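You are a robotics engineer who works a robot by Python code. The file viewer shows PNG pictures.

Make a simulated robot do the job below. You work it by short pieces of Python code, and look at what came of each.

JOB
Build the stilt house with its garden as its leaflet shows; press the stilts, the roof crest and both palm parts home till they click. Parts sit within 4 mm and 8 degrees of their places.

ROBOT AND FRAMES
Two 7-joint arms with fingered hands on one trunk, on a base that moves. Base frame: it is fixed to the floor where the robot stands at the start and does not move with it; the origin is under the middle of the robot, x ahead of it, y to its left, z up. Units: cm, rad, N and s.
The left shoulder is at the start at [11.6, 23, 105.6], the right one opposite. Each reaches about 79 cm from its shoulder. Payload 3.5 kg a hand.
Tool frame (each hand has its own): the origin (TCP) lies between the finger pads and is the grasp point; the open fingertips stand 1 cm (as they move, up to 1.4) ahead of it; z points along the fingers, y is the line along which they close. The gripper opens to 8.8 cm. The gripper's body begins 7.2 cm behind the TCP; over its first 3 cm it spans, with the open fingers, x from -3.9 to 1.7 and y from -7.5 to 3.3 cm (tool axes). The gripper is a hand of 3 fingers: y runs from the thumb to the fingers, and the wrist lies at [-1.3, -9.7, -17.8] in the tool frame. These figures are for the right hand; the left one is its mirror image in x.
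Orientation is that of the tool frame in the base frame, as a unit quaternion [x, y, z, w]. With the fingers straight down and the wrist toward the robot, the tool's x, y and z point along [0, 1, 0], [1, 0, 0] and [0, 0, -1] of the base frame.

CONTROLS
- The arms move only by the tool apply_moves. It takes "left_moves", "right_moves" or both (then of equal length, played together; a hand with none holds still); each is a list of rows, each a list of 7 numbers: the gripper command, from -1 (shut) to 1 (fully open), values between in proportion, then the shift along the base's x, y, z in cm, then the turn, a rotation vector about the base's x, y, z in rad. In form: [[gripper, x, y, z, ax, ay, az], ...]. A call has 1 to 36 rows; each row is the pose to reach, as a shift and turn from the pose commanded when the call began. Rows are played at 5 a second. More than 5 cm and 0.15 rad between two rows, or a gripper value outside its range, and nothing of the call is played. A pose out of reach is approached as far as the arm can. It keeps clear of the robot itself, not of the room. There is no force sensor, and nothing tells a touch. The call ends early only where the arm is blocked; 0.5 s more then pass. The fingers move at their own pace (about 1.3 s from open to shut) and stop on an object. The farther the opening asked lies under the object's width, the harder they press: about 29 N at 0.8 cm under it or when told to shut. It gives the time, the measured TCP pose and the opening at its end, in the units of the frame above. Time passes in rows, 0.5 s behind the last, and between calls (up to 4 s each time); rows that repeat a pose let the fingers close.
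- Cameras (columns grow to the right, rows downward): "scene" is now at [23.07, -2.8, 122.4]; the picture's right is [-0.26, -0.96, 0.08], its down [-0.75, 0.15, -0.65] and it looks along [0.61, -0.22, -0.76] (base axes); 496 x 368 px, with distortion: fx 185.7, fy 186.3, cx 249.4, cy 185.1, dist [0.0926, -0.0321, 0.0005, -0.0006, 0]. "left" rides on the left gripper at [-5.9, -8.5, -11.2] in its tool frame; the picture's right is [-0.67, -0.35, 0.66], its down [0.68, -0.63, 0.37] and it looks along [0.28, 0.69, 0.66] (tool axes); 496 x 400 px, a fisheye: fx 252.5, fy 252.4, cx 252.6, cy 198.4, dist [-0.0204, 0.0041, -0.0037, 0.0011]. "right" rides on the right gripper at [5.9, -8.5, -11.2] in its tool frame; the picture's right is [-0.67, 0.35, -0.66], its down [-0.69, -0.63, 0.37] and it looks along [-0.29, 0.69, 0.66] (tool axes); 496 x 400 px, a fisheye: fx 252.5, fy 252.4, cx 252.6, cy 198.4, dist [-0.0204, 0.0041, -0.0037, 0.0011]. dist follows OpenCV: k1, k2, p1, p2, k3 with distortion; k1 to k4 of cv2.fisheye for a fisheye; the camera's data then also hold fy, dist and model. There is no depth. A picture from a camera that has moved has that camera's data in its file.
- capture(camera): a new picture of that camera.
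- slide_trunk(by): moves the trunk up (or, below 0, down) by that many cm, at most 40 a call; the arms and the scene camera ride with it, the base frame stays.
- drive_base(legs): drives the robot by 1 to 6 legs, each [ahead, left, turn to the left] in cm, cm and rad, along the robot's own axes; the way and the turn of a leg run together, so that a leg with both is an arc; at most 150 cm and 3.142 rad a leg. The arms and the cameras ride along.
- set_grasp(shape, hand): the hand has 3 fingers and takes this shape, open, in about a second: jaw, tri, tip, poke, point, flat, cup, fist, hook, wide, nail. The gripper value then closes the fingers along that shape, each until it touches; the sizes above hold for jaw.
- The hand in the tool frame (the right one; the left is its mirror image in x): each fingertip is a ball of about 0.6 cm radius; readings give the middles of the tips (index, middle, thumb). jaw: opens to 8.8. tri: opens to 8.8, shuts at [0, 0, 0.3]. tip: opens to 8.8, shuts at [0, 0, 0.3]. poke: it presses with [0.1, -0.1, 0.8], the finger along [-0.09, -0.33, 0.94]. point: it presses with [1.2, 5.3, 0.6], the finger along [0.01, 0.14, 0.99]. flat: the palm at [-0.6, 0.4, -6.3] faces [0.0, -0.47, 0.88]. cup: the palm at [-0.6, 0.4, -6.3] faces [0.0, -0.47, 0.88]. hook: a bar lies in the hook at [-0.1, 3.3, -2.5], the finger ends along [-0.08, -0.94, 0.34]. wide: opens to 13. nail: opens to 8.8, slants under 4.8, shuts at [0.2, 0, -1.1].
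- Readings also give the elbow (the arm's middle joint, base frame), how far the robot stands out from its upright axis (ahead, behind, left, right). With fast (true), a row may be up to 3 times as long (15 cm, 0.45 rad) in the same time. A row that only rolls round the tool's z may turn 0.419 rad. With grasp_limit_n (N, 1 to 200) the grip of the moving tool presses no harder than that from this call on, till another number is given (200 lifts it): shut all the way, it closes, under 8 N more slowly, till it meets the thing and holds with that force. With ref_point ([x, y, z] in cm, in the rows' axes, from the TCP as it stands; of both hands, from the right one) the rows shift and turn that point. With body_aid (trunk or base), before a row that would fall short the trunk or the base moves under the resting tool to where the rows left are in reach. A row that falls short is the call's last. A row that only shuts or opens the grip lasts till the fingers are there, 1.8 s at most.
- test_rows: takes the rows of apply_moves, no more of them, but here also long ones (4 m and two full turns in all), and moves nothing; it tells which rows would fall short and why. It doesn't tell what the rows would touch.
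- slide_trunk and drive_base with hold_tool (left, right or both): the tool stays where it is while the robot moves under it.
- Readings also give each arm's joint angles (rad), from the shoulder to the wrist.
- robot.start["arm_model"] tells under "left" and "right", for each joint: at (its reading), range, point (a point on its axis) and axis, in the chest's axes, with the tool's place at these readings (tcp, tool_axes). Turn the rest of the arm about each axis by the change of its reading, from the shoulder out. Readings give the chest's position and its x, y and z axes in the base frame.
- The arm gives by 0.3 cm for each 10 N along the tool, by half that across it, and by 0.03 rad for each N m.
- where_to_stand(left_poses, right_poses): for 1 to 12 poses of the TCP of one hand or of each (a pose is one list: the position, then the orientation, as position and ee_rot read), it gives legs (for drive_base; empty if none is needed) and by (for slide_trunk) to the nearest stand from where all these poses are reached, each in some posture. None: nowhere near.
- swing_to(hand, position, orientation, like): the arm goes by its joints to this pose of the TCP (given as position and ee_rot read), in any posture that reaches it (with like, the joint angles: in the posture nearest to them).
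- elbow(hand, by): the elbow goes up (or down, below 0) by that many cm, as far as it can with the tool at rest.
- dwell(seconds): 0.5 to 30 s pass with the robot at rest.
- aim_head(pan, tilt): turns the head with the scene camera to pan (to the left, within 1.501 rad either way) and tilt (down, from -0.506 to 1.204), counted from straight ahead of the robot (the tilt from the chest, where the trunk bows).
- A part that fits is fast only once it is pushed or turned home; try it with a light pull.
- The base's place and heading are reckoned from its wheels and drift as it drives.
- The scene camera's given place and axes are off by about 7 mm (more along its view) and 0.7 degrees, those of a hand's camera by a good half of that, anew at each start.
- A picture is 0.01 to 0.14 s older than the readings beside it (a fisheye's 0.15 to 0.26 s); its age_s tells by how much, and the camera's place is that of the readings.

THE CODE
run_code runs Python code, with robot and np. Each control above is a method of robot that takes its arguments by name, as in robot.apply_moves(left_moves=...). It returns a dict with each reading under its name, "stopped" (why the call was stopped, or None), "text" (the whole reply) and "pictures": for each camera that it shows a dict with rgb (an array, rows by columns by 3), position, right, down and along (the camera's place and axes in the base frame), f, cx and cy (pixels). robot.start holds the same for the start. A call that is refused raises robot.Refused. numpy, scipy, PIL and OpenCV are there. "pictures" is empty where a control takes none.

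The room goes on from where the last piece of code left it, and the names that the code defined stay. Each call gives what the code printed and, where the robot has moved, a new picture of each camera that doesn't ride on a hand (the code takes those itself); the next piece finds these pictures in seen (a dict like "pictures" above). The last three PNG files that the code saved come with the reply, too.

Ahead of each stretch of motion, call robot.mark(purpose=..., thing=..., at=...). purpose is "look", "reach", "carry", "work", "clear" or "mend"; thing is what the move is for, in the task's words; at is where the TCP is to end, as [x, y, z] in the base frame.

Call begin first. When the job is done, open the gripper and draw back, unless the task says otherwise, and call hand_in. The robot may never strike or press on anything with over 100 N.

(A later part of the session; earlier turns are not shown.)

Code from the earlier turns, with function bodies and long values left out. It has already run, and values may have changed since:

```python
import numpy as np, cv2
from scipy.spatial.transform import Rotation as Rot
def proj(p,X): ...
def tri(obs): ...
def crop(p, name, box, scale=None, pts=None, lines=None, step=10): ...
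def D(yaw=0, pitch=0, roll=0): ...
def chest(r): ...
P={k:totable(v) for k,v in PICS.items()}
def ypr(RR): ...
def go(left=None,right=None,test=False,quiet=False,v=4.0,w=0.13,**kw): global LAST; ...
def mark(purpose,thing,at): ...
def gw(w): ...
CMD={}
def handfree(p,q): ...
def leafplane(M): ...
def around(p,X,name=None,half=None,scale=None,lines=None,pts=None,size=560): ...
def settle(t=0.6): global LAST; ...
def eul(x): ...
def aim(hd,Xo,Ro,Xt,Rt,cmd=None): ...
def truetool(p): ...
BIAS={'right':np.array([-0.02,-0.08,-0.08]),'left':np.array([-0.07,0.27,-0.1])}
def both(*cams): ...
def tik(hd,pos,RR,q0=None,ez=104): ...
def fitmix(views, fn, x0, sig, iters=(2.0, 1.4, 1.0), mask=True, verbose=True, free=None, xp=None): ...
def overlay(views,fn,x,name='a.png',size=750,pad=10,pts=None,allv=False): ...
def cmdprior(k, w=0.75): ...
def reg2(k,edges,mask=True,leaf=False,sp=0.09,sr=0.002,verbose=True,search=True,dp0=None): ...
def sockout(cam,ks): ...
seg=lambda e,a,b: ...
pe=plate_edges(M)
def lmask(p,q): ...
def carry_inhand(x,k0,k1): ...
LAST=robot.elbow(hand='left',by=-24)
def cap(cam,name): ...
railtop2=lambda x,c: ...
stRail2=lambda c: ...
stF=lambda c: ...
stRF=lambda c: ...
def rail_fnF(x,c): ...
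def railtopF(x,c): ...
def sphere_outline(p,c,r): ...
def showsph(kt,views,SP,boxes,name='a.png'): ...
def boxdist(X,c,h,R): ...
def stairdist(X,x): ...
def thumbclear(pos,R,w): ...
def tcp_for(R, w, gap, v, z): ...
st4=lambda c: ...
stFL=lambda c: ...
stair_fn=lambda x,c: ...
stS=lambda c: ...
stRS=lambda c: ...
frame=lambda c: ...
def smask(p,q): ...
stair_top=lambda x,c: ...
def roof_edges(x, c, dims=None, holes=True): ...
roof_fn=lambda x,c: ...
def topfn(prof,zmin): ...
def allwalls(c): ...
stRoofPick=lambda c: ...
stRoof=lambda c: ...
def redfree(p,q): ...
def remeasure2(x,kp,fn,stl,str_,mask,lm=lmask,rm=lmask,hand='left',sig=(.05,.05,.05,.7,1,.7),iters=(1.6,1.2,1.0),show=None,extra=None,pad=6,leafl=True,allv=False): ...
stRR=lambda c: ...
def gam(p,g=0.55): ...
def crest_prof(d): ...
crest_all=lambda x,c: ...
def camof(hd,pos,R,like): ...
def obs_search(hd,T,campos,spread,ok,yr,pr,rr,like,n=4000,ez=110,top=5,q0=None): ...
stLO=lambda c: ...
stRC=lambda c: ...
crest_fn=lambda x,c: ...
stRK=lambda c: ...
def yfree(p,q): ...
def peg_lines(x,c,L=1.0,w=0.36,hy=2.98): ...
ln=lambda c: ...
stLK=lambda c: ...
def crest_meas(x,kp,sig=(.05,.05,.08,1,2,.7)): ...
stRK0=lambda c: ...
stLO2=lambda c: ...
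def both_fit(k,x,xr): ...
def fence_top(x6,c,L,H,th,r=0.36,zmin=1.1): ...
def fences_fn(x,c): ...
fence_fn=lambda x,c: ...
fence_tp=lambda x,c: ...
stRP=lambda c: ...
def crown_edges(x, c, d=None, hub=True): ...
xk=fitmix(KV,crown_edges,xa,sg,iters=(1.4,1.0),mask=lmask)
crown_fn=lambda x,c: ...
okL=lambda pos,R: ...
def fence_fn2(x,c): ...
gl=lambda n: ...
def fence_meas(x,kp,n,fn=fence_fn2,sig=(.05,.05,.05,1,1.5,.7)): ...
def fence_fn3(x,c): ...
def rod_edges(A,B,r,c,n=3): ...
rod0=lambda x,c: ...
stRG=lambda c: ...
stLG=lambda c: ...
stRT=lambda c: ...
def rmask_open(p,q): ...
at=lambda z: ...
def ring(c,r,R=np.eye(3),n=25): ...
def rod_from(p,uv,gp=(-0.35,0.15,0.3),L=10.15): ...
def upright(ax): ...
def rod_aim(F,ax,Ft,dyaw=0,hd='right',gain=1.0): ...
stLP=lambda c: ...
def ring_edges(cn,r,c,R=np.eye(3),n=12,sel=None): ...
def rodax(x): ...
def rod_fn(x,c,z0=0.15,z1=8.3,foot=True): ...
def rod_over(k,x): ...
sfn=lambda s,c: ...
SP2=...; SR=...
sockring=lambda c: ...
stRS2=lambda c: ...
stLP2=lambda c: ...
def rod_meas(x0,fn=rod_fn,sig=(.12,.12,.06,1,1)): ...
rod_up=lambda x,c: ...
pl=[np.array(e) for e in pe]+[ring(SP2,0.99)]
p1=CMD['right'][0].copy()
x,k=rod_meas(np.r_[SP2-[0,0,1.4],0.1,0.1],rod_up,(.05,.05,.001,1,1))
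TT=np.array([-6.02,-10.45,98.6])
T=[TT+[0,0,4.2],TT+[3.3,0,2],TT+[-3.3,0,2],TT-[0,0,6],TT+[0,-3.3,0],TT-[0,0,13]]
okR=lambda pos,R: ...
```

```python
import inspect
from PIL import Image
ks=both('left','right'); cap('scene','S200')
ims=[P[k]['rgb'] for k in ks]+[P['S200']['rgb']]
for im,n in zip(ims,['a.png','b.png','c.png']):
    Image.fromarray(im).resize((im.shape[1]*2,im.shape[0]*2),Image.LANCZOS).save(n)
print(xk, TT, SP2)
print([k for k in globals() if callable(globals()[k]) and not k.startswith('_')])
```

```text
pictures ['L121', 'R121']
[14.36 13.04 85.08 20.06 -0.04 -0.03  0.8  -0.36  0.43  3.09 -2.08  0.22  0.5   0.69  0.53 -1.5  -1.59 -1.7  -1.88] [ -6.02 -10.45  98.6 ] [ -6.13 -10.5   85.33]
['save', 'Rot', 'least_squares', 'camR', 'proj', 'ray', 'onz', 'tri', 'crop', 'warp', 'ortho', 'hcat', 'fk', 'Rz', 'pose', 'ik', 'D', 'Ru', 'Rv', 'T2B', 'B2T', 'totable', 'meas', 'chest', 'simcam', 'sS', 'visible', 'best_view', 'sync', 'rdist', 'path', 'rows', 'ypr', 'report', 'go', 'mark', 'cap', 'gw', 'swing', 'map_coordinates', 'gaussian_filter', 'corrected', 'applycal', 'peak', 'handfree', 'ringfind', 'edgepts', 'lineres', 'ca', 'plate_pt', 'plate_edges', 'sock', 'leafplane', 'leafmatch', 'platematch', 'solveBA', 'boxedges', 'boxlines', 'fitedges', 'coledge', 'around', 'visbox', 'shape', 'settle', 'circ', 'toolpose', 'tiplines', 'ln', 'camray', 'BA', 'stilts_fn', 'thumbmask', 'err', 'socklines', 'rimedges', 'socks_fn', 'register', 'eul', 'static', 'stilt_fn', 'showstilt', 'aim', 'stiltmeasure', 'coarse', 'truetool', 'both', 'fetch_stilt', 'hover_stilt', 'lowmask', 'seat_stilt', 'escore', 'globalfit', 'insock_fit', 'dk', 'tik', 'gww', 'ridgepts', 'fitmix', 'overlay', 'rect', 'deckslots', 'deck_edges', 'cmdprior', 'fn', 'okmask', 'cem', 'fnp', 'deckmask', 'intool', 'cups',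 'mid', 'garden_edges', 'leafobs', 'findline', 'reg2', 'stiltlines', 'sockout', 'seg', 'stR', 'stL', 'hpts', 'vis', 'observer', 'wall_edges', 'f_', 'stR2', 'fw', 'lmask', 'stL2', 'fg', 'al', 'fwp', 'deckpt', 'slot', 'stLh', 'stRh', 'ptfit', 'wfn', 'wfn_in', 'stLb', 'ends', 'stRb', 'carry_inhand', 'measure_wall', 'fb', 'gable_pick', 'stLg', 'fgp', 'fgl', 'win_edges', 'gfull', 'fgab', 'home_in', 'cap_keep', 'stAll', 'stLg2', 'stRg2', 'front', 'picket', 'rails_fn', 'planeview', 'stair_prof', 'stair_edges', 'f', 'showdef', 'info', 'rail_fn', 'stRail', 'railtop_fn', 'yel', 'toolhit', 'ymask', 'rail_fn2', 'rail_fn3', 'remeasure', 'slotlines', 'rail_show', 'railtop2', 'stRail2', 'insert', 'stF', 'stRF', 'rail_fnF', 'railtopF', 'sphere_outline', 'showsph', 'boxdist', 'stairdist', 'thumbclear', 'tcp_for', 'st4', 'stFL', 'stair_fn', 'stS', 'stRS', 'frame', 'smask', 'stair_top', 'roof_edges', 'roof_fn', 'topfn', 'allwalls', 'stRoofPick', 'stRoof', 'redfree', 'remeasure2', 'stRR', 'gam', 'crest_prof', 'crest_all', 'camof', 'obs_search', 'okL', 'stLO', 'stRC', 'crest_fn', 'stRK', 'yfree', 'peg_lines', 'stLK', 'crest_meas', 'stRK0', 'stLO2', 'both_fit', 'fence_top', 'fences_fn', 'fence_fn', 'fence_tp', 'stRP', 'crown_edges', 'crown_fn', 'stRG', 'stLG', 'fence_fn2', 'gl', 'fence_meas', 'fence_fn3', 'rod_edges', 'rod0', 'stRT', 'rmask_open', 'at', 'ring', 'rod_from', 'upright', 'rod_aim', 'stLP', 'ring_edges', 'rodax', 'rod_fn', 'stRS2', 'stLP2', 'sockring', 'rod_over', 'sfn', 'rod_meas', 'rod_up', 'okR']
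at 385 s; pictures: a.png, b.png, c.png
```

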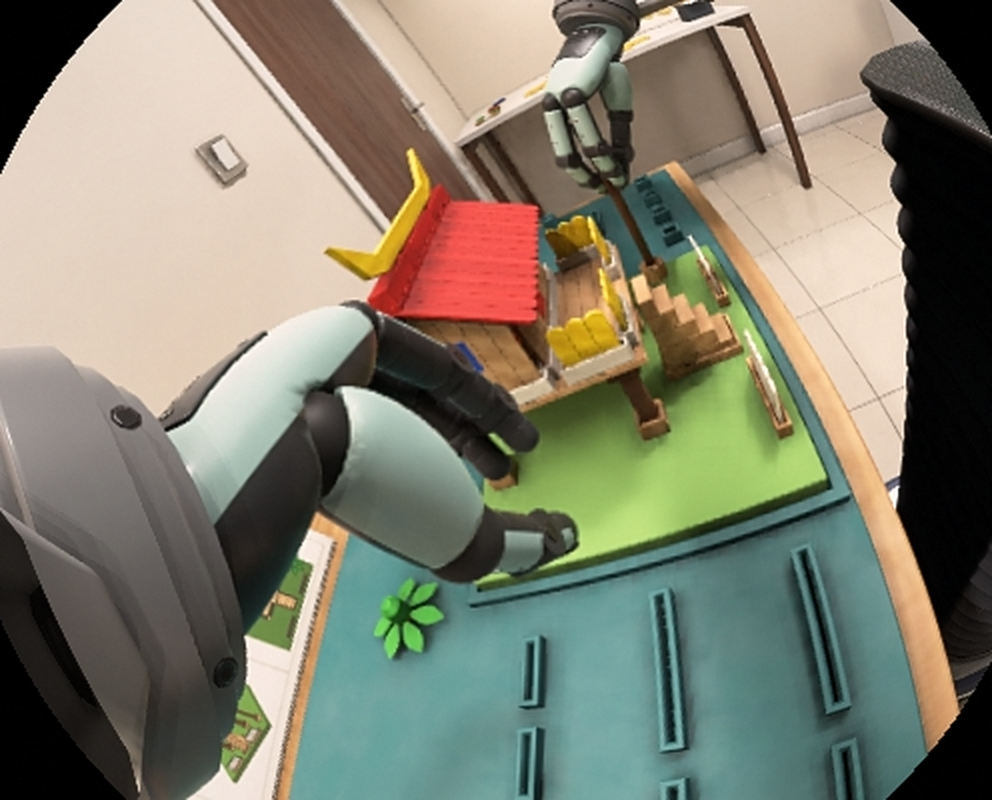

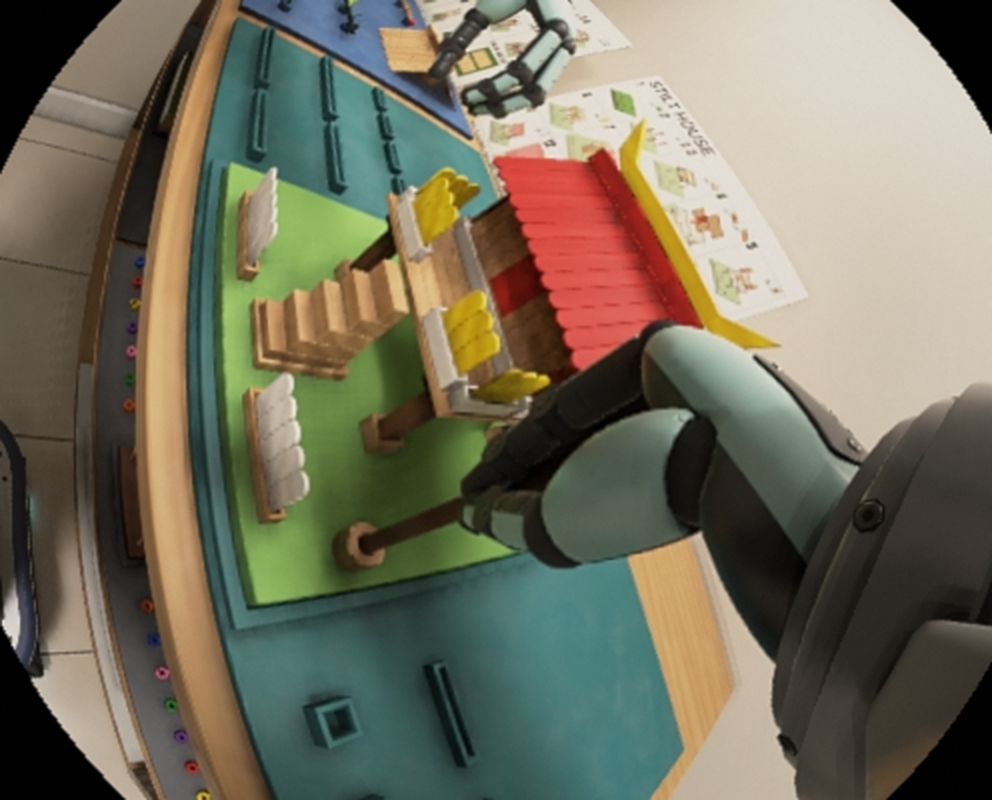

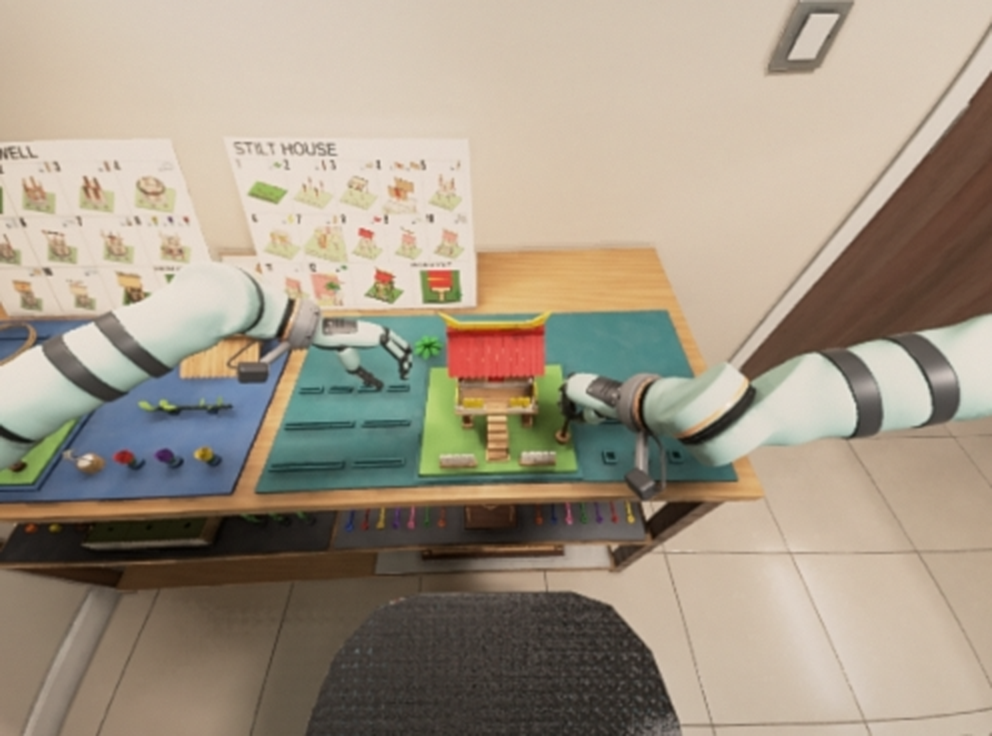

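```python
cp,cR=chest(LAST)
np.set_printoptions(precision=2,suppress=True)
for pos,yp in [((1,-25,97),(70,8,0)),((0,-25,97),(55,10,10)),((1,-22,94),(65,10,5)),((1,-22,92),(70,12,5)),((1.5,-20,94),(70,10,5)),((1,-23,93),(60,14,10)),((2,-21,95),(80,10,0))]:
    R_=D(*yp); q=tik('right',pos,R_,None,118)
    c=camof('right',np.array(pos,float),R_,'R121')
    print('   cam',c['position'],'dist %.1f'%np.linalg.norm(c['position']-TT),'px top',proj(c,TT+[0,0,3]),proj(c,TT),proj(c,SP2))
```

```text
right [  1 -25  97] [70.  8.  0.] [ 0.89  1.39 -0.92  1.8   2.34 -0.96 -0.64] 0.0 0.00 elbow [-26.83 -50.31 117.99] reach 41.0
   cam [ -7.96 -32.3  106.97] dist 23.5 px top [227.  36.] [204.62  59.52] [136.85 144.5 ]
right [  0 -25  97] [55. 10. 10.] [ 0.8   1.43 -0.88  1.85  2.32 -0.85 -0.43] 0.0 0.00 elbow [-28.48 -51.04 117.99] reach 40.0
   cam [ -9.15 -31.3  107.46] dist 22.9 px top [179.19  43.77] [162.93  72.77] [118.93 172.18]
right [  1 -22  94] [65. 10.  5.] [ 1.4   1.38 -1.7   1.8  -0.74  0.57  1.84] 0.0 0.00 elbow [-22.94 -48.   123.74] reach 41.1
   cam [ -7.83 -29.3  104.08] dist 19.7 px top [225.38  18.25] [200.41  48.83] [129.29 158.74]
right [  1 -22  92] [70. 12.  5.] [ 1.06  1.32 -1.29  1.71 -0.98  0.77  1.8 ] 0.0 0.00 elbow [-23.84 -48.68 118.06] reach 42.8
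   cam [ -7.28 -30.36 101.72] dist 20.2 px top [252.73   9.07] [226.59  37.4 ] [144.11 149.13]
right [  1.5 -20.   94. ] [70. 10.  5.] [ 1.08  1.29 -1.23  1.75 -1.15  0.81  2.  ] 0.0 0.00 elbow [-22.97 -48.12 118.06] reach 42.1
   cam [ -6.66 -28.04 104.08] dist 18.4 px top [229.58  24.26] [202.86  56.73] [129.07 169.48]
right [  1 -23  93] [60. 14. 10.] [ 0.99  1.37 -1.22  1.74 -0.93  0.71  1.93] 0.0 0.00 elbow [-25.5  -49.64 118.07] reach 42.2
   cam [ -7.92 -30.69 102.71] dist 20.7 px top [207.44  13.43] [185.82  44.58] [122.97 162.64]
right [  2 -21  95] [80. 10.  0.] [ 1.08  1.28 -1.18  1.69 -1.15  0.95  1.75] 0.0 0.00 elbow [-22.77 -47.98 118.06] reach 43.2
   cam [ -5.62 -30.08 104.62] dist 20.5 px top [249.1   36.98] [222.02  62.93] [140.24 157.2 ]
at 385 s; pictures: none, as the robot has not moved
```

```python
p0,R0=CMD['right'][0].copy(),CMD['right'][1].copy()
ty=R0[:,1].copy(); ty[2]=0; ty/=np.linalg.norm(ty); tx=R0[:,0].copy(); tx[2]=0; tx/=np.linalg.norm(tx)
g=gw(3.0)
w1=(p0+0.3*ty,R0,g)
w2=(p0+0.6*ty+[0,0,3.2],D(45,5,-3),g)
w3=(p0+0.6*ty-4*tx+[0,0,3.6],D(48,4,0),g)
for pos,yp in [((0,-22,96),(60,6,6)),((1.5,-20,95),(70,8,3)),((0,-25,97),(55,10,10))]:
    try:
        r=go(right=[w1,w2,w3,(np.array(pos,float),D(*yp),g)],test=True); print(pos,yp,r if not isinstance(r,dict) else r['text'])
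    except Exception as e: print(pos,yp,'X',e)
    # follow by own ik
    q=None
    for (pp_,RR_x,_) in [w1,w2,w3]+[(w3[0]+(np.array(pos)-w3[0])*s,(Rot.from_matrix(w3[1])*Rot.from_rotvec((Rot.from_matrix(w3[1]).inv()*Rot.from_matrix(D(*yp))).as_rotvec()*s)).as_matrix(),0) for s in (0.25,0.5,0.75,1)]:
        q=tik('right',pp_,RR_x,q,121.5)
```

```text
7 rows: every row is in reach
right fingertips at the last pose, as now bent (base frame): [[70.7, -48.3, 95.9], [72.2, -48.4, 95.5], [70.9, -49.0, 95.8]]
(0, -22, 96) (60, 6, 6) every row is in reach
right fingertips at the last pose, as now bent (base frame): [[70.7, -48.3, 95.9], [72.2, -48.4, 95.5], [70.9, -49.0, 95.8]]
right [ -6.44 -10.45  93.15] [45.24  9.81 -4.65] [ 1.4   1.2  -1.72  2.39  0.54 -0.89  1.52] 0.0 0.00 elbow [-18.83 -44.94 121.5 ] reach 27.0
right [ -6.23 -10.24  96.35] [45.  5. -3.] [ 1.36  1.22 -1.48  2.39  0.96 -0.98  1.27] 0.0 0.00 elbow [-19.32 -45.38 121.51] reach 27.1
right [ -3.43 -13.1   96.75] [48.  4. -0.] [ 1.29  1.3  -1.38  2.25  1.22 -0.79  0.85] 0.0 0.00 elbow [-21.46 -47.14 121.5 ] reach 30.6
right [ -2.57 -15.32  96.56] [51.02  4.38  1.54] [ 1.24  1.35 -1.35  2.18  1.42 -0.69  0.54] 0.0 0.00 elbow [-23.01 -48.23 121.5 ] reach 32.3
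right [ -1.71 -17.55  96.37] [54.02  4.84  3.05] [ 1.2   1.39 -1.32  2.1   1.68 -0.64  0.19] 0.0 0.00 elbow [-24.14 -48.94 121.5 ] reach 34.3
right [ -0.86 -19.77  96.19] [57.02  5.38  4.54] [ 1.17  1.41 -1.31  2.    1.97 -0.65 -0.15] 0.0 0.00 elbow [-24.84 -49.34 121.5 ] reach 36.5
right [  0. -22.  96.] [60.  6.  6.] [ 1.16  1.42 -1.31  1.9   2.25 -0.71 -0.44] 0.0 0.00 elbow [-25.11 -49.49 121.49] reach 38.9
8 rows: every row is in reach
right fingertips at the last pose, as now bent (base frame): [[71.9, -46.2, 94.9], [73.5, -46.1, 94.6], [72.2, -46.8, 94.8]]
(1.5, -20, 95) (70, 8, 3) every row is in reach
right fingertips at the last pose, as now bent (base frame): [[71.9, -46.2, 94.9], [73.5, -46.1, 94.6], [72.2, -46.8, 94.8]]
right [ -6.44 -10.45  93.15] [45.24  9.81 -4.65] [ 1.4   1.2  -1.72  2.39  0.54 -0.89  1.52] 0.0 0.00 elbow [-18.83 -44.94 121.5 ] reach 27.0
right [ -6.23 -10.24  96.35] [45.  5. -3.] [ 1.36  1.22 -1.48  2.39  0.96 -0.98  1.27] 0.0 0.00 elbow [-19.32 -45.38 121.51] reach 27.1
right [ -3.43 -13.1   96.75] [48.  4. -0.] [ 1.29  1.3  -1.38  2.25  1.22 -0.79  0.85] 0.0 0.00 elbow [-21.46 -47.14 121.5 ] reach 30.6
right [ -2.2  -14.82  96.31] [53.51  4.89  0.89] [ 1.26  1.33 -1.37  2.16  1.44 -0.66  0.47] 0.0 0.00 elbow [-22.45 -47.86 121.5 ] reach 32.9
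right [ -0.96 -16.55  95.87] [59.01  5.86  1.69] [ 1.25  1.35 -1.38  2.05  1.76 -0.6   0.03] 0.0 0.00 elbow [-22.9  -48.16 121.5 ] reach 35.5
right [  0.27 -18.27  95.44] [64.5  6.9  2.4] [ 1.25  1.35 -1.41  1.93  2.12 -0.62 -0.4 ] 0.0 0.00 elbow [-22.84 -48.12 121.49] reach 38.2
right [  1.5 -20.   95. ] [70.  8.  3.] [ 1.27  1.33 -1.45  1.79  2.44 -0.71 -0.75] 0.0 0.00 elbow [-22.31 -47.76 121.49] reach 41.2
8 rows: every row is in reach
right fingertips at the last pose, as now bent (base frame): [[71.1, -51.2, 97.0], [72.6, -51.4, 96.5], [71.2, -51.9, 96.8]]
(0, -25, 97) (55, 10, 10) every row is in reach
right fingertips at the last pose, as now bent (base frame): [[71.1, -51.2, 97.0], [72.6, -51.4, 96.5], [71.2, -51.9, 96.8]]
right [ -6.44 -10.45  93.15] [45.24  9.81 -4.65] [ 1.4   1.2  -1.72  2.39  0.54 -0.89  1.52] 0.0 0.00 elbow [-18.83 -44.94 121.5 ] reach 27.0
right [ -6.23 -10.24  96.35] [45.  5. -3.] [ 1.36  1.22 -1.48  2.39  0.96 -0.98  1.27] 0.0 0.00 elbow [-19.32 -45.38 121.51] reach 27.1
right [ -3.43 -13.1   96.75] [48.  4. -0.] [ 1.29  1.3  -1.38  2.25  1.22 -0.79  0.85] 0.0 0.00 elbow [-21.46 -47.14 121.5 ] reach 30.6
right [ -2.57 -16.07  96.81] [49.84  5.38  2.56] [ 1.2   1.38 -1.32  2.18  1.44 -0.66  0.51] 0.0 0.00 elbow [-23.91 -48.8  121.5 ] reach 32.3
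right [ -1.71 -19.05  96.87] [51.62  6.85  5.08] [ 1.13  1.44 -1.26  2.09  1.77 -0.6   0.1 ] 0.0 0.00 elbow [-25.79 -49.85 121.5 ] reach 34.4
right [ -0.86 -22.02  96.94] [53.34  8.39  7.56] [ 1.07  1.48 -1.22  1.98  2.14 -0.63 -0.29] 0.0 0.00 elbow [-27.02 -50.46 121.5 ] reach 37.0
right [  0. -25.  97.] [55. 10. 10.] [ 1.05  1.5  -1.21  1.86  2.47 -0.72 -0.6 ] 0.0 0.00 elbow [-27.6  -50.71 121.49] reach 39.8
at 385 s; pictures: scene
```

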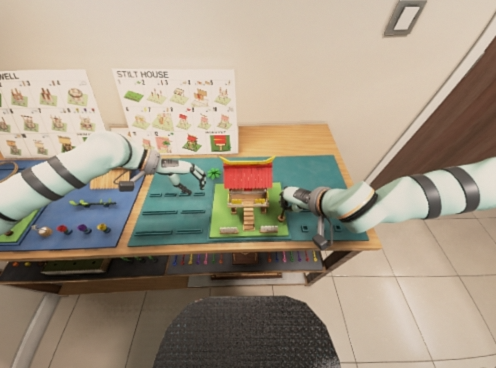

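```python
OB=np.array([1,-21,95.5])
mark('clear','palm trunk',OB)
r=go(right=[(p0,R0,g),w1,w2,w3,(OB,D(65,7,4),g)],grasp_limit_n=10)
settle(0.5)
ks=both('left','right')
for k,n in zip(ks,['a.png','b.png']):
    im=P[k]['rgb']; Image.fromarray(im).resize((im.shape[1]*2,im.shape[0]*2),Image.LANCZOS).save(n)
print(LAST['right_joint angles'])
```

```text
right at [  0.92 -20.95  95.49] ypr [64.99  7.11  4.26] w 3.04 | err [-0.08  0.05 -0.01] [0.21 0.19 0.02] 
   q [ 2.07  1.14 -2.58  1.84  0.4   0.49  1.  ] elbow [-18.33 -40.69 133.99] tips [[0.46, 2.09, 0.3], [-0.83, 2.1, 0.34], [-0.02, -2.17, 0.25]]
t 387.9 stopped None chest [-45.05   0.51 119.64]
pictures ['L122', 'R122']
[2.066, 1.138, -2.578, 1.847, 0.4, 0.485, 1.0]
at 388 s; pictures: scene, a.png, b.png
```

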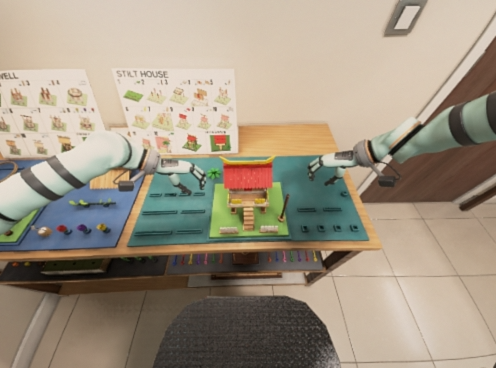

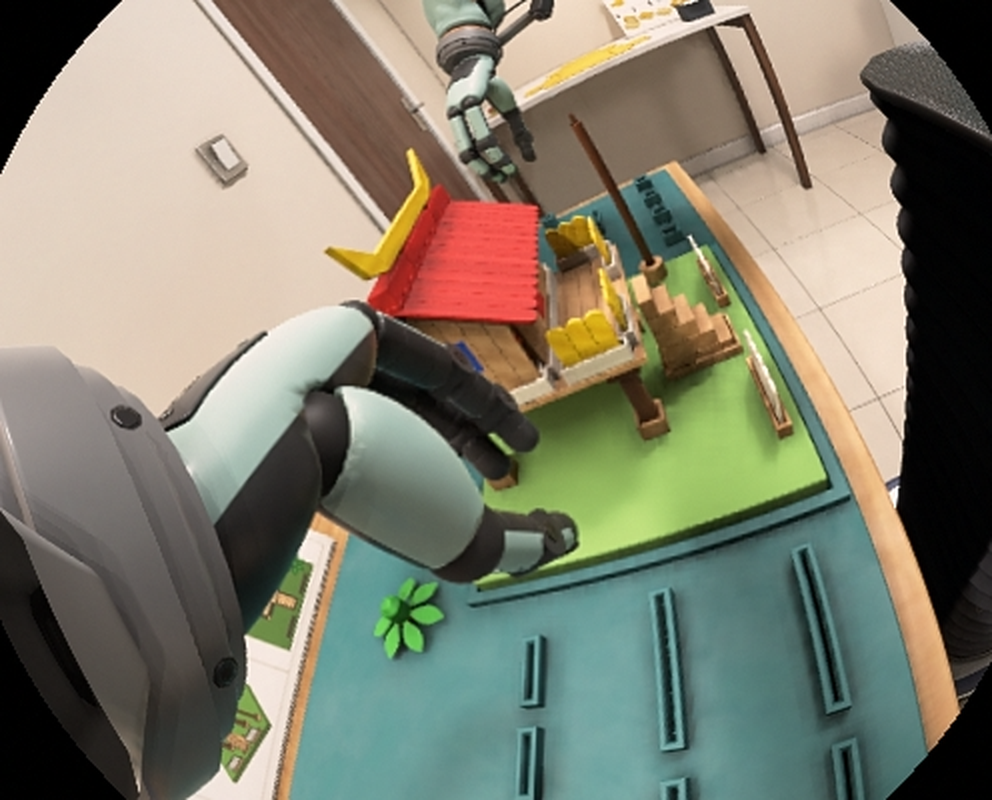

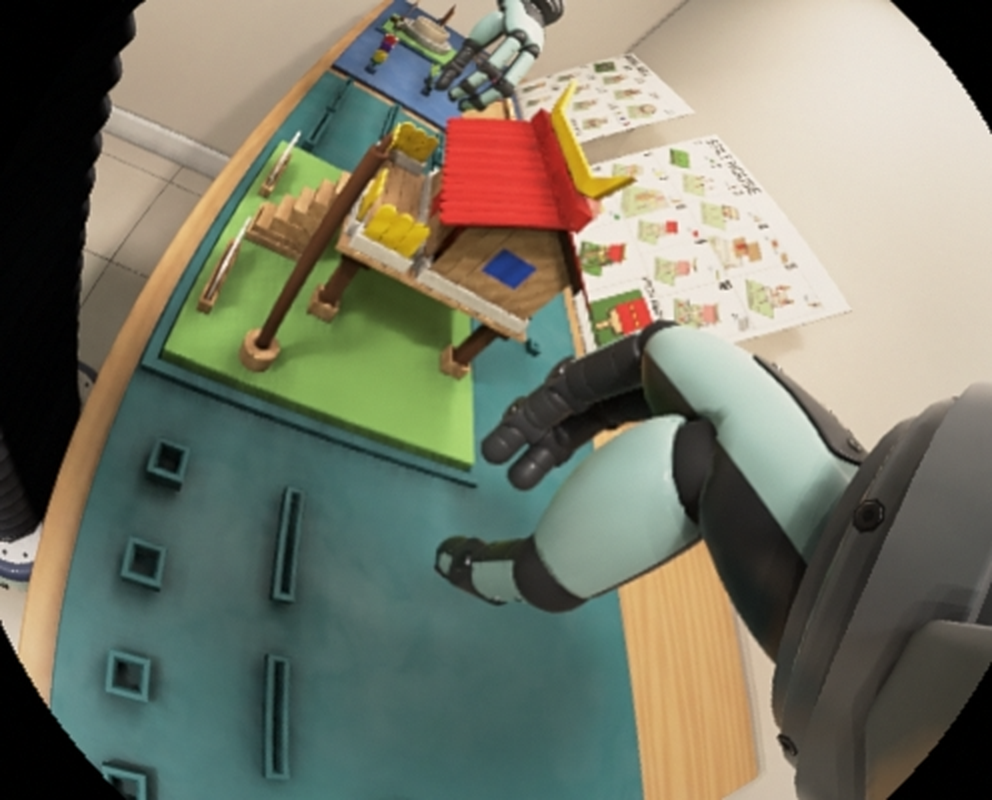

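```python
stRO=lambda c:[seg(pe[0],0.7,1),seg(pe[1],0,1),seg(pe[2],0,0.8)]+sockout(c,['NR','FR'])+ring_edges(SP2,SR[0],c,sel=-0.5)
reg2('R122',stRO,mask=lmask,leaf=True); reg2('L122',stLP2,mask=lmask)
full=lambda x,c:rod_fn(x,c,0.15,12.2)
x0=np.r_[SP2,0.5,0.1]
xr=fitmix(['L122','R122'],full,x0,(.08,.08,.05,1,1),iters=(1.5,1.2,1.0),mask=lmask); print(xr, xr[:3]+rodax(xr)*13.27)
overlay(['R122'],lambda x,c:full(x,c)+stRO(c),xr,'a.png')
TT1=xr[:3]+rodax(xr)*13.27
A=around(P['R122'],TT1,'b.png',half=22,pts=[TT1,TT1-[0,0,0.8]]); B=around(P['L122'],TT1,'c.png',half=18,pts=[TT1,TT1-[0,0,0.8]])
```

```text
reg R122 true-cmd [-0.13 -0.13 -0.05] rot [-0.57  1.93 -1.84] 63 19 med 0.11
reg L122 true-cmd [-0.12  0.21 -0.03] rot [ 0.38  0.51 -2.49] 104 0 med 0.22
[-6.071, -10.507, 85.313, 0.108, -0.388] 
  +- [0.01, 0.03, 0.03, 0.08, 0.43] 
   {'L122': (60, 0.1), 'R122': (75, 0.2)} {}
[ -6.07 -10.51  85.31   0.11  -0.39] [ -6.05 -10.6   98.58]
at 388 s; pictures: a.png, b.png, c.png
```

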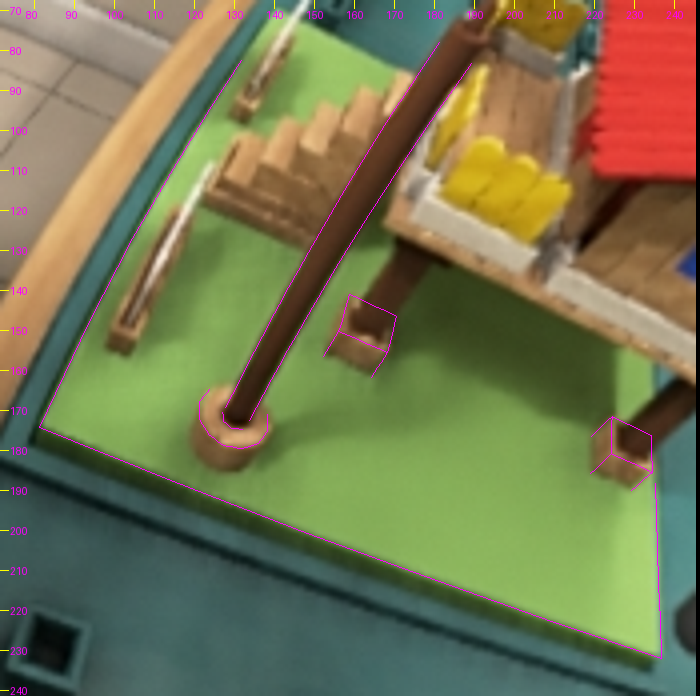

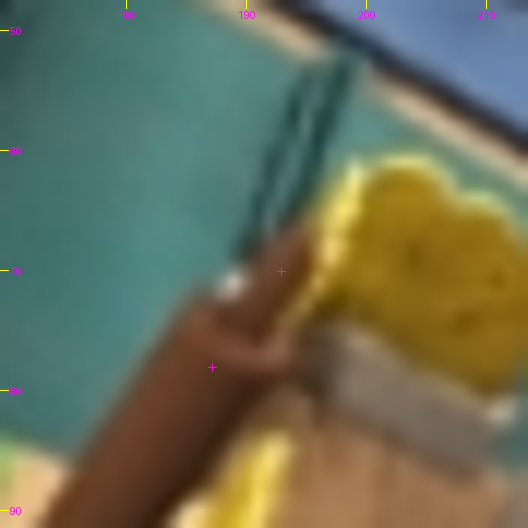

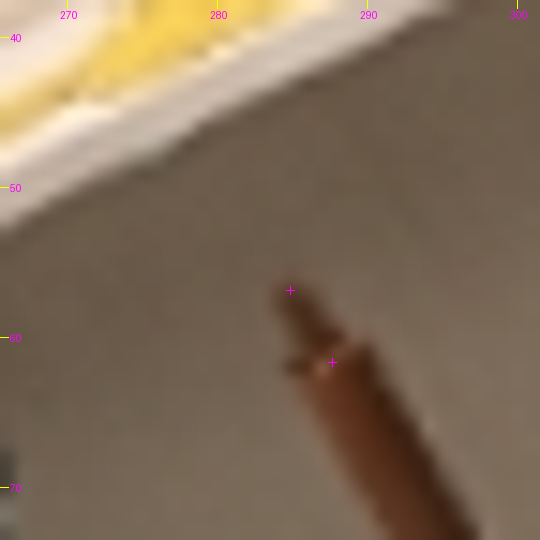

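```python
print(P['R122']['position'],P['L122']['position'])
try:
    print(tri([(P['L122'],(285.0,56.6)),(P['R122'],(194.0,68.0))]))
    print(tri([(P['L122'],(287.4,61.4)),(P['R122'],(189.3,75.2))]))
except Exception as e:
    print('err',e)
    print(tri([('L122',(285.0,56.6)),('R122',(194.0,68.0))]))
for z in (97.8,98.0,98.6,98.8):
    for v in (-10.4,-10.5,-10.6): print(z,v,proj(P['R122'],np.array([-6.05,v,z])),proj(P['L122'],np.array([-6.05,v,z])))
overlay(['L122'],crown_fn,xk[:6],'a.png')
```

```text
[ -8.18 -27.82 106.33] [ -7.6   24.66 105.22]
(array([ -6.07, -10.36,  98.66]), [array([-0.2,  0. ]), array([-0.3, -0.1])])
(array([ -6.03, -10.26,  97.91]), [array([-0.1,  0. ]), array([-0.3, -0.1])])
97.8 -10.4 [187.72  76.83] [287.74  61.84]
97.8 -10.5 [187.52  77.39] [287.7  61.7]
97.8 -10.6 [187.32  77.96] [287.65  61.56]
98.0 -10.4 [189.11  74.86] [287.03  60.64]
98.0 -10.5 [188.91  75.41] [286.99  60.5 ]
98.0 -10.6 [188.71  75.97] [286.95  60.36]
98.6 -10.4 [193.4   68.88] [284.89  57.02]
98.6 -10.5 [193.21  69.4 ] [284.85  56.89]
98.6 -10.6 [193.03  69.94] [284.81  56.76]
98.8 -10.4 [194.86  66.86] [284.17  55.81]
98.8 -10.5 [194.68  67.38] [284.13  55.68]
98.8 -10.6 [194.5  67.9] [284.1   55.56]
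at 388 s; pictures: a.png
```

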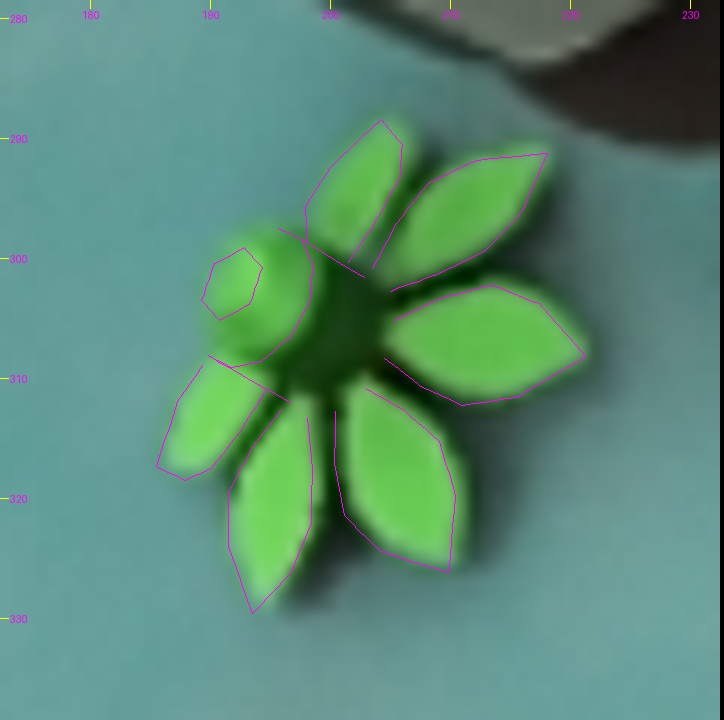

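```python
TT=np.array([-6.05,-10.46,98.68]); TS=np.array([-6.05,-10.46,97.93])
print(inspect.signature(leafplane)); 
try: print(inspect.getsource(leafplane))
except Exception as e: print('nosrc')
print(BIAS)
RK=D(-52,2,0)
PK=xk[:3]-0.17*RK[:,0]-0.07*RK[:,1]; PK[2]=84.80
PKc=PK-BIAS['left']
print(PK,PKc)
pl=[(np.array([8,15,92.5]),D(-60,6,-6),gw(2.8)),(PKc+[0,0,3.5],RK,gw(3.0)),(PKc+[0,0,1.7],RK,gw(3.0))]
print(go(left=pl+[(PKc,RK,gw(3.0))],test=True))
q=None
for a,b,_ in pl: q=tik('left',a,b,q,108)
```

```text
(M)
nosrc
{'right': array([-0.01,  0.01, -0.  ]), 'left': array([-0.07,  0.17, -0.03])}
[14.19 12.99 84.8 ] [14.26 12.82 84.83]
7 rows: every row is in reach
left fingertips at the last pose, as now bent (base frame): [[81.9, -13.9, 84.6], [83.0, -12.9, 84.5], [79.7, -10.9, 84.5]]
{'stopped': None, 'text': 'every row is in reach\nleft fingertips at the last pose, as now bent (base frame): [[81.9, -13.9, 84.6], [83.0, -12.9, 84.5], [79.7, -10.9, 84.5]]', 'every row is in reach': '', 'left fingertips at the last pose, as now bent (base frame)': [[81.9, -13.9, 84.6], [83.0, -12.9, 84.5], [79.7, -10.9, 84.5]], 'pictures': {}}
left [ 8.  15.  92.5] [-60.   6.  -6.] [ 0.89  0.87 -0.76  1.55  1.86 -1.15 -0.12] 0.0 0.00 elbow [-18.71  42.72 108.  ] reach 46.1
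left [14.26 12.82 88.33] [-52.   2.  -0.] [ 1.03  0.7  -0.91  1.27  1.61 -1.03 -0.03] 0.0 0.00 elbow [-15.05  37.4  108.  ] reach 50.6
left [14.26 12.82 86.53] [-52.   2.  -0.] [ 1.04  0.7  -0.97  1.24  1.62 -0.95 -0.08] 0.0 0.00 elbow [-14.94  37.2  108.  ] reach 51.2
at 388 s; pictures: scene
```

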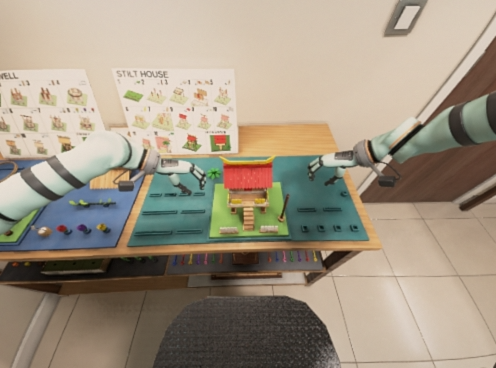

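```python
mark('reach','palm crown',PKc)
r=go(left=pl)
settle(0.5)
ks=both('left','right')
k=ks[0]
im=P[k]['rgb']; Image.fromarray(im).resize((im.shape[1]*2,im.shape[0]*2),Image.LANCZOS).save('a.png')
cmdprior(k)
overlay([k],crown_fn,xk[:6],'b.png')
```

```text
left at [14.18 12.85 86.52] ypr [-51.92   1.87  -0.28] w 2.86 | err [-0.08  0.03 -0.01] [-0.07  0.3   0.07] 
   q [ 1.02  0.71 -0.96  1.27  1.62 -0.95 -0.07] elbow [-15.18  37.5  108.42] tips [[-0.57, 2.09, 0.27], [1.05, 2.12, 0.39], [0.07, -2.08, 0.18]]
t 390.1 stopped None chest [-45.02   0.48 119.64]
pictures ['L123', 'R123']
at 391 s; pictures: scene, a.png, b.png
```

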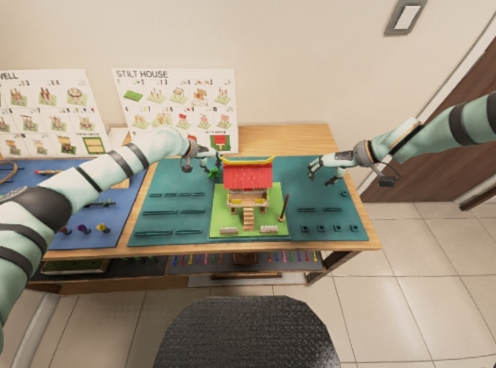

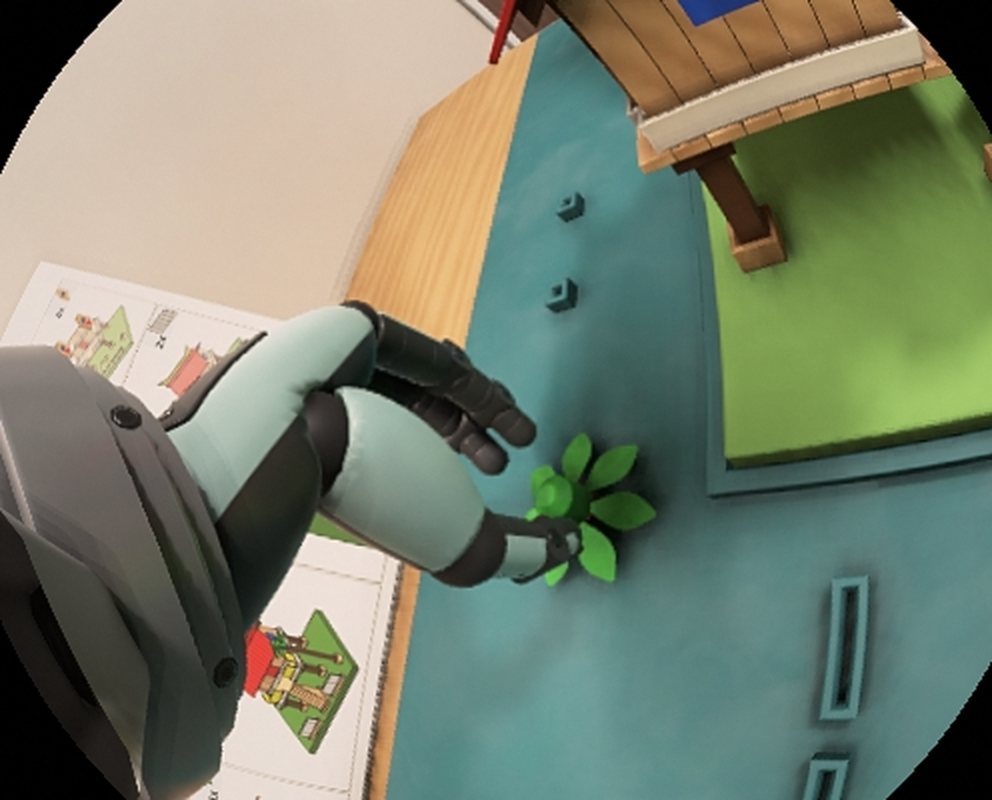

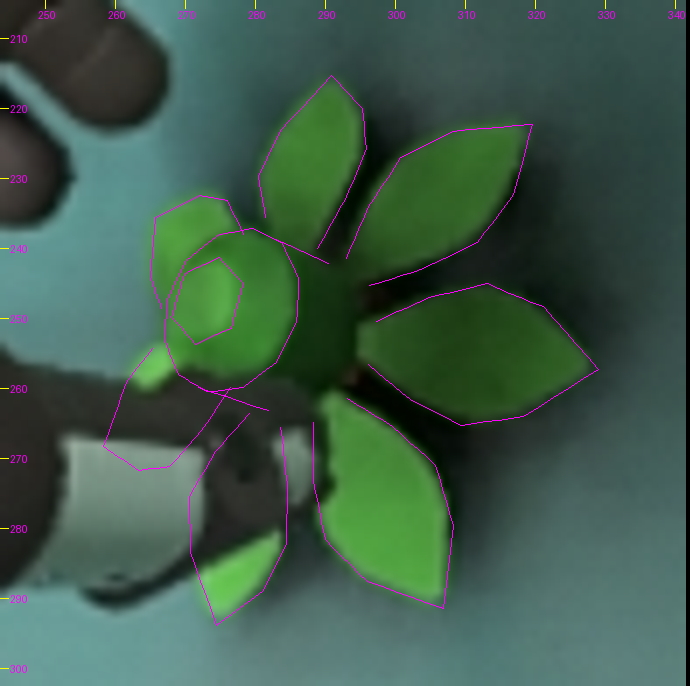

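```python
reg2(k,stLO,mask=lmask)
xc=fitmix([k],crown_fn,xk[:6],(.1,.1,.03,2,.5,.5),iters=(1.5,1.2,1.0),mask=lmask); print(xc)
pt,Rt=truetool(P[k]); print('true tool',pt,'cmd',CMD['left'][0],'crown in tool',Rt.T@(xc[:3]-pt))
im=P[k]['rgb'][205:300,245:340]
Image.fromarray((255*(im/255.)**0.5).astype(np.uint8)).resize((760,760),Image.BICUBIC).save('a.png')
```

```text
reg L123 true-cmd [-0.09  0.1  -0.03] rot [ 0.24 -0.11 -1.24] 63 0 med 0.21
[14.4, 12.971, 85.068, 20.022, 0.315, -0.103] 
  +- [0.02, 0.01, 0.02, 0.17, 0.23, 0.23] 
   {'L123': (130, 0.11)} {}
[14.4  12.97 85.07 20.02  0.32 -0.1 ]
true tool [14.16 12.92 86.5 ] cmd [14.26 12.82 86.53] crown in tool [0.23 0.05 1.43]
at 391 s; pictures: a.png
```

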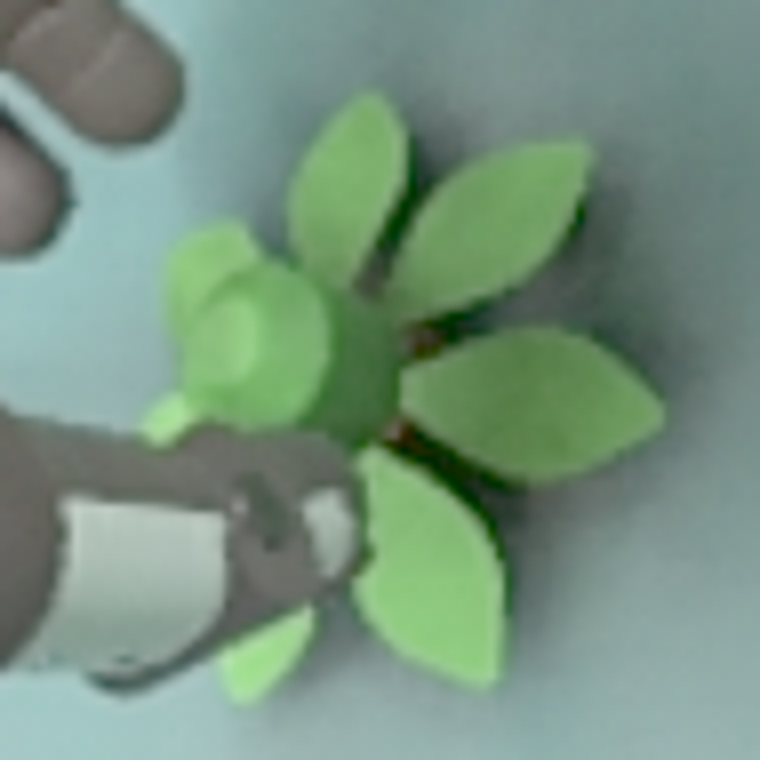

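```python
PKc2=PKc+np.array([0.02,0.0,-0.03])
r=go(left=[(PKc2,RK,gw(3.0),1.0),(PKc2,RK,-1)],grasp_limit_n=6)
settle(0.5)
ks=both('left'); k=ks[0]
reg2(k,stLO,mask=lmask)
xc2=fitmix([k],crown_fn,xc,(.15,.15,.05,3,2,2),iters=(2,1.5,1.0),mask=lmask)
pt,Rt=truetool(P[k]); print('true tool',pt,'crown in tool',Rt.T@(xc2[:3]-pt))
overlay([k],crown_fn,xc2,'a.png',pad=25)
```

```text
left at [14.19 12.8  84.74] ypr [-51.82   2.02  -0.22] w 0.84 | err [-0.08 -0.01 -0.06] [-0.15  0.16  0.18] 
   q [ 1.    0.69 -0.96  1.23  1.6  -0.92 -0.11] elbow [-15.52  37.15 107.06] tips [[-0.47, 0.98, 0.4], [0.92, 0.93, 0.39], [0.02, -1.37, 0.25]]
t 392.1 stopped None chest [-45.07   0.45 119.63]
pictures ['L124']
reg L124 true-cmd [-0.13  0.    0.11] rot [-0.71 -0.26 -1.43] 55 0 med 0.21
[14.392, 12.973, 85.044, 20.866, -0.018, -0.548] 
  +- [0.02, 0.01, 0.03, 0.22, 0.36, 0.3] 
   {'L124': (100, 0.11)} {}
true tool [14.15 12.82 84.91] crown in tool [ 0.28  0.04 -0.14]
at 393 s; pictures: scene, a.png
```

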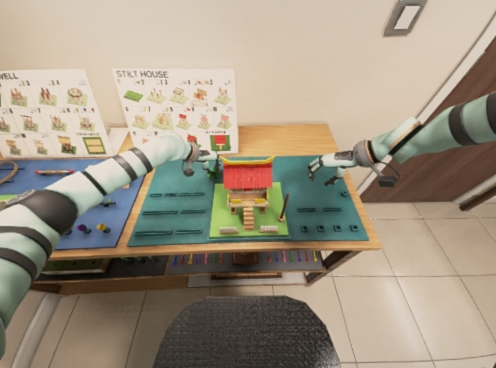

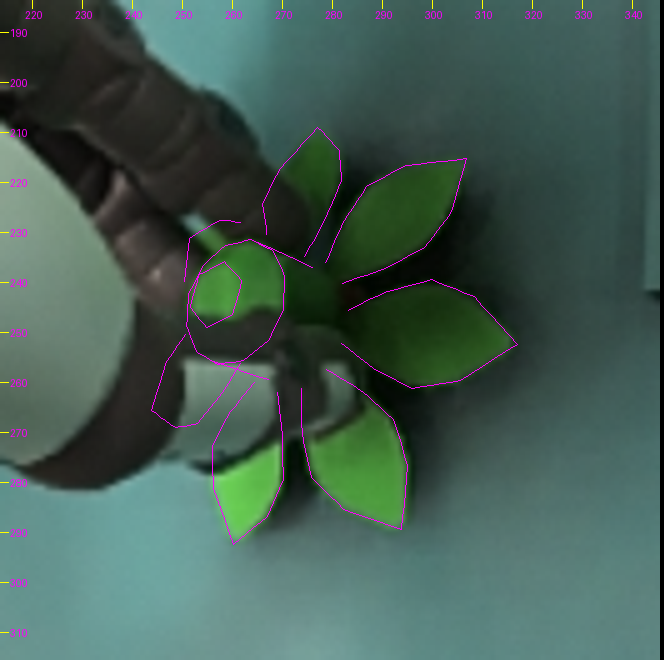

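```python
kprev=k
RKp=D(-59.5,2,0)
HV=TT+np.array([0,0,4.0])-0.28*RKp[:,0]*[1,1,0]-0.04*RKp[:,1]*[1,1,0]-np.array([-0.1,0.12,0])
print(HV)
carry=[(np.array([12,13.5,97.]),D(-53,2,0),-1),(np.array([5,12.5,104.5]),D(-55,2,0),-1),(np.array([-2,4,105.5]),D(-57,2,0),-1),(HV+[0.3,3.5,1.6],D(-59,2,0),-1),(HV,RKp,-1,2.0)]
up=[(PKc2+[0,0,1.0],RK,-1,1.0),(PKc2+[0,0,4.5],RK,-1,2.0)]
print(go(left=up+carry+[(HV-[0,0,3.5],RKp,-1)],test=True)['text'])
q=None
for a in up+carry: q=tik('left',a[0],a[1],q,110)
mark('carry','palm crown',HV-[0,0,2.4])
r=go(left=up)
settle(0.5)
ks=both('left'); k=ks[0]
reg2(k,stLO,mask=lmask)
xpred=carry_inhand(xc2,kprev,k); print('pred',xpred)
xc3=fitmix([k],crown_fn,xpred,(.15,.15,.15,3,3,3),iters=(2,1.5,1.0),mask=lmask)
pt,Rt=truetool(P[k]); print('true tool',pt,'crown in tool',Rt.T@(xc3[:3]-pt))
overlay([k],crown_fn,xc3,'a.png',pad=25)
```

```text
[ -6.21 -10.69 102.68]
18 rows: every row is in reach
left fingertips at the last pose, as now bent (base frame): [[63.7, -39.2, 98.9], [64.8, -38.3, 99.0], [62.8, -37.1, 98.9]]
every row is in reach
left fingertips at the last pose, as now bent (base frame): [[63.7, -39.2, 98.9], [64.8, -38.3, 99.0], [62.8, -37.1, 98.9]]
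left [14.28 12.82 85.8 ] [-52.   2.  -0.] [ 1.12  0.73 -1.15  1.22  1.71 -0.82 -0.11] 0.0 0.00 elbow [-14.15  37.41 109.99] reach 51.4
left [14.28 12.82 89.3 ] [-52.   2.  -0.] [ 1.09  0.75 -1.01  1.29  1.67 -0.96 -0.02] 0.0 0.00 elbow [-14.48  38.03 110.  ] reach 50.3
left [12.  13.5 97. ] [-53.   2.   0.] [ 1.04  0.8  -0.74  1.51  1.67 -1.29  0.17] 0.0 0.00 elbow [-15.6   39.9  110.01] reach 46.8
left [  5.   12.5 104.5] [-55.   2.  -0.] [ 0.98  0.84 -0.54  1.85  1.76 -1.61  0.49] 0.0 0.00 elbow [-16.78  41.59 110.01] reach 39.9
left [ -2.    4.  105.5] [-57.   2.  -0.] [ 1.07  0.72 -0.66  2.07  1.67 -1.7   0.85] 0.0 0.00 elbow [-14.34  37.77 110.  ] reach 34.9
left [ -5.91  -7.19 104.28] [-59.   2.   0.] [ 1.21  0.43 -0.86  2.    1.49 -1.73  1.07] 0.0 0.00 elbow [-11.27  28.5  110.  ] reach 36.7
left [ -6.21 -10.69 102.68] [-59.5   2.    0. ] [ 1.25  0.35 -0.93  1.91  1.41 -1.66  1.07] 0.0 0.00 elbow [-11.    25.71 110.  ] reach 38.6
left at [14.29 12.78 89.42] ypr [-51.82   2.02  -0.22] w 0.59 | err [ 0.01 -0.04  0.12] [-0.15  0.16  0.18] 
   q [ 1.07  0.75 -0.98  1.32  1.65 -0.98 -0.01] elbow [-15.05  38.41 110.15] tips [[-0.48, 0.81, 0.39], [0.94, 0.9, 0.4], [-0.04, -1.34, 0.33]]
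t 393.7 stopped None chest [-44.99   0.51 119.83]
pictures ['L125']
reg L125 true-cmd [-0.09  0.09  0.11] rot [-0.66  0.76  1.01] 47 0 med 0.16
pred [14.43 13.06 89.55 20.94  0.08 -0.5 ]
[14.559, 13.061, 89.501, 19.46, 2.467, -1.57] 
  +- [0.02, 0.01, 0.03, 0.23, 0.34, 0.3] 
   {'L125': (109, 0.2)} {}
true tool [14.19 12.9  89.41] crown in tool [ 0.39  0.11 -0.09]
at 394 s; pictures: scene, a.png
```

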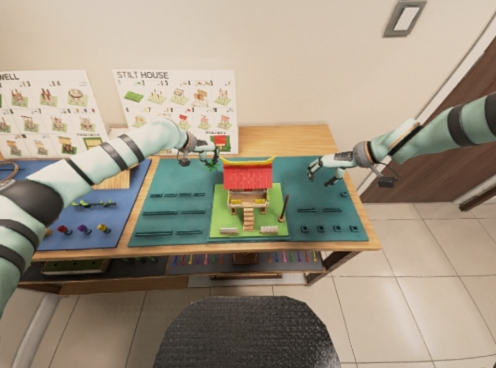

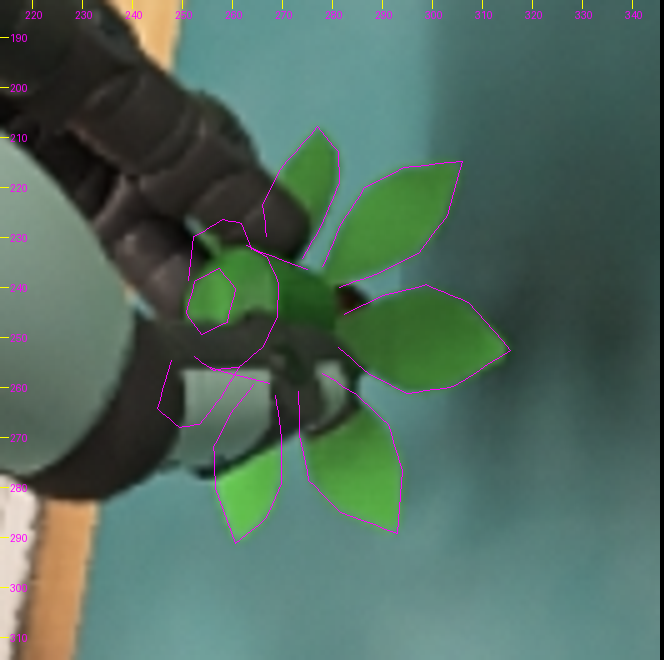

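```python
Rgoal=eul([13.3,0,0])
HV,RH=aim('left',xc3[:3],eul(xc3[3:6]),TT+[0,0,4.0],Rgoal); print(HV,ypr(RH))
def slerp(Ra,Rb,s): return Rot.from_rotvec(Rot.from_matrix(Rb@Ra.T).as_rotvec()*s).as_matrix()@Ra
carry=[(np.array([12,13.5,97.]),slerp(RK,RH,0.2),-1),(np.array([5,12.5,104.5]),slerp(RK,RH,0.45),-1),(np.array([-2,4,105.5]),slerp(RK,RH,0.7),-1),(HV+[0.3,3.5,1.8],RH,-1),(HV+[0,0,0.6],RH,-1,2.0),(HV,RH,-1,1.0)]
kprev=k
r=go(left=carry)
settle(0.5)
ks=both('left','right')
for k,n in zip(ks,['a.png','b.png']):
    im=P[k]['rgb']; Image.fromarray(im).resize((im.shape[1]*2,im.shape[0]*2),Image.LANCZOS).save(n)
```

```text
[ -6.35 -10.66 102.46] [-58.27   1.29   2.84]
left at [ -6.44 -10.53 102.49] ypr [-57.98   1.32   2.69] w 0.5 | err [-0.09  0.13  0.03] [-0.1   0.11  0.29] 
   q [ 1.5   0.48 -1.21  1.96  1.39 -1.41  1.22] elbow [ -9.06  26.89 118.79] tips [[-0.48, 0.81, 0.39], [0.8, 0.89, 0.22], [-0.04, -1.34, 0.33]]
t 398.1 stopped None chest [-45.18   0.37 119.81]
pictures ['L126', 'R126']
at 399 s; pictures: scene, a.png, b.png
```

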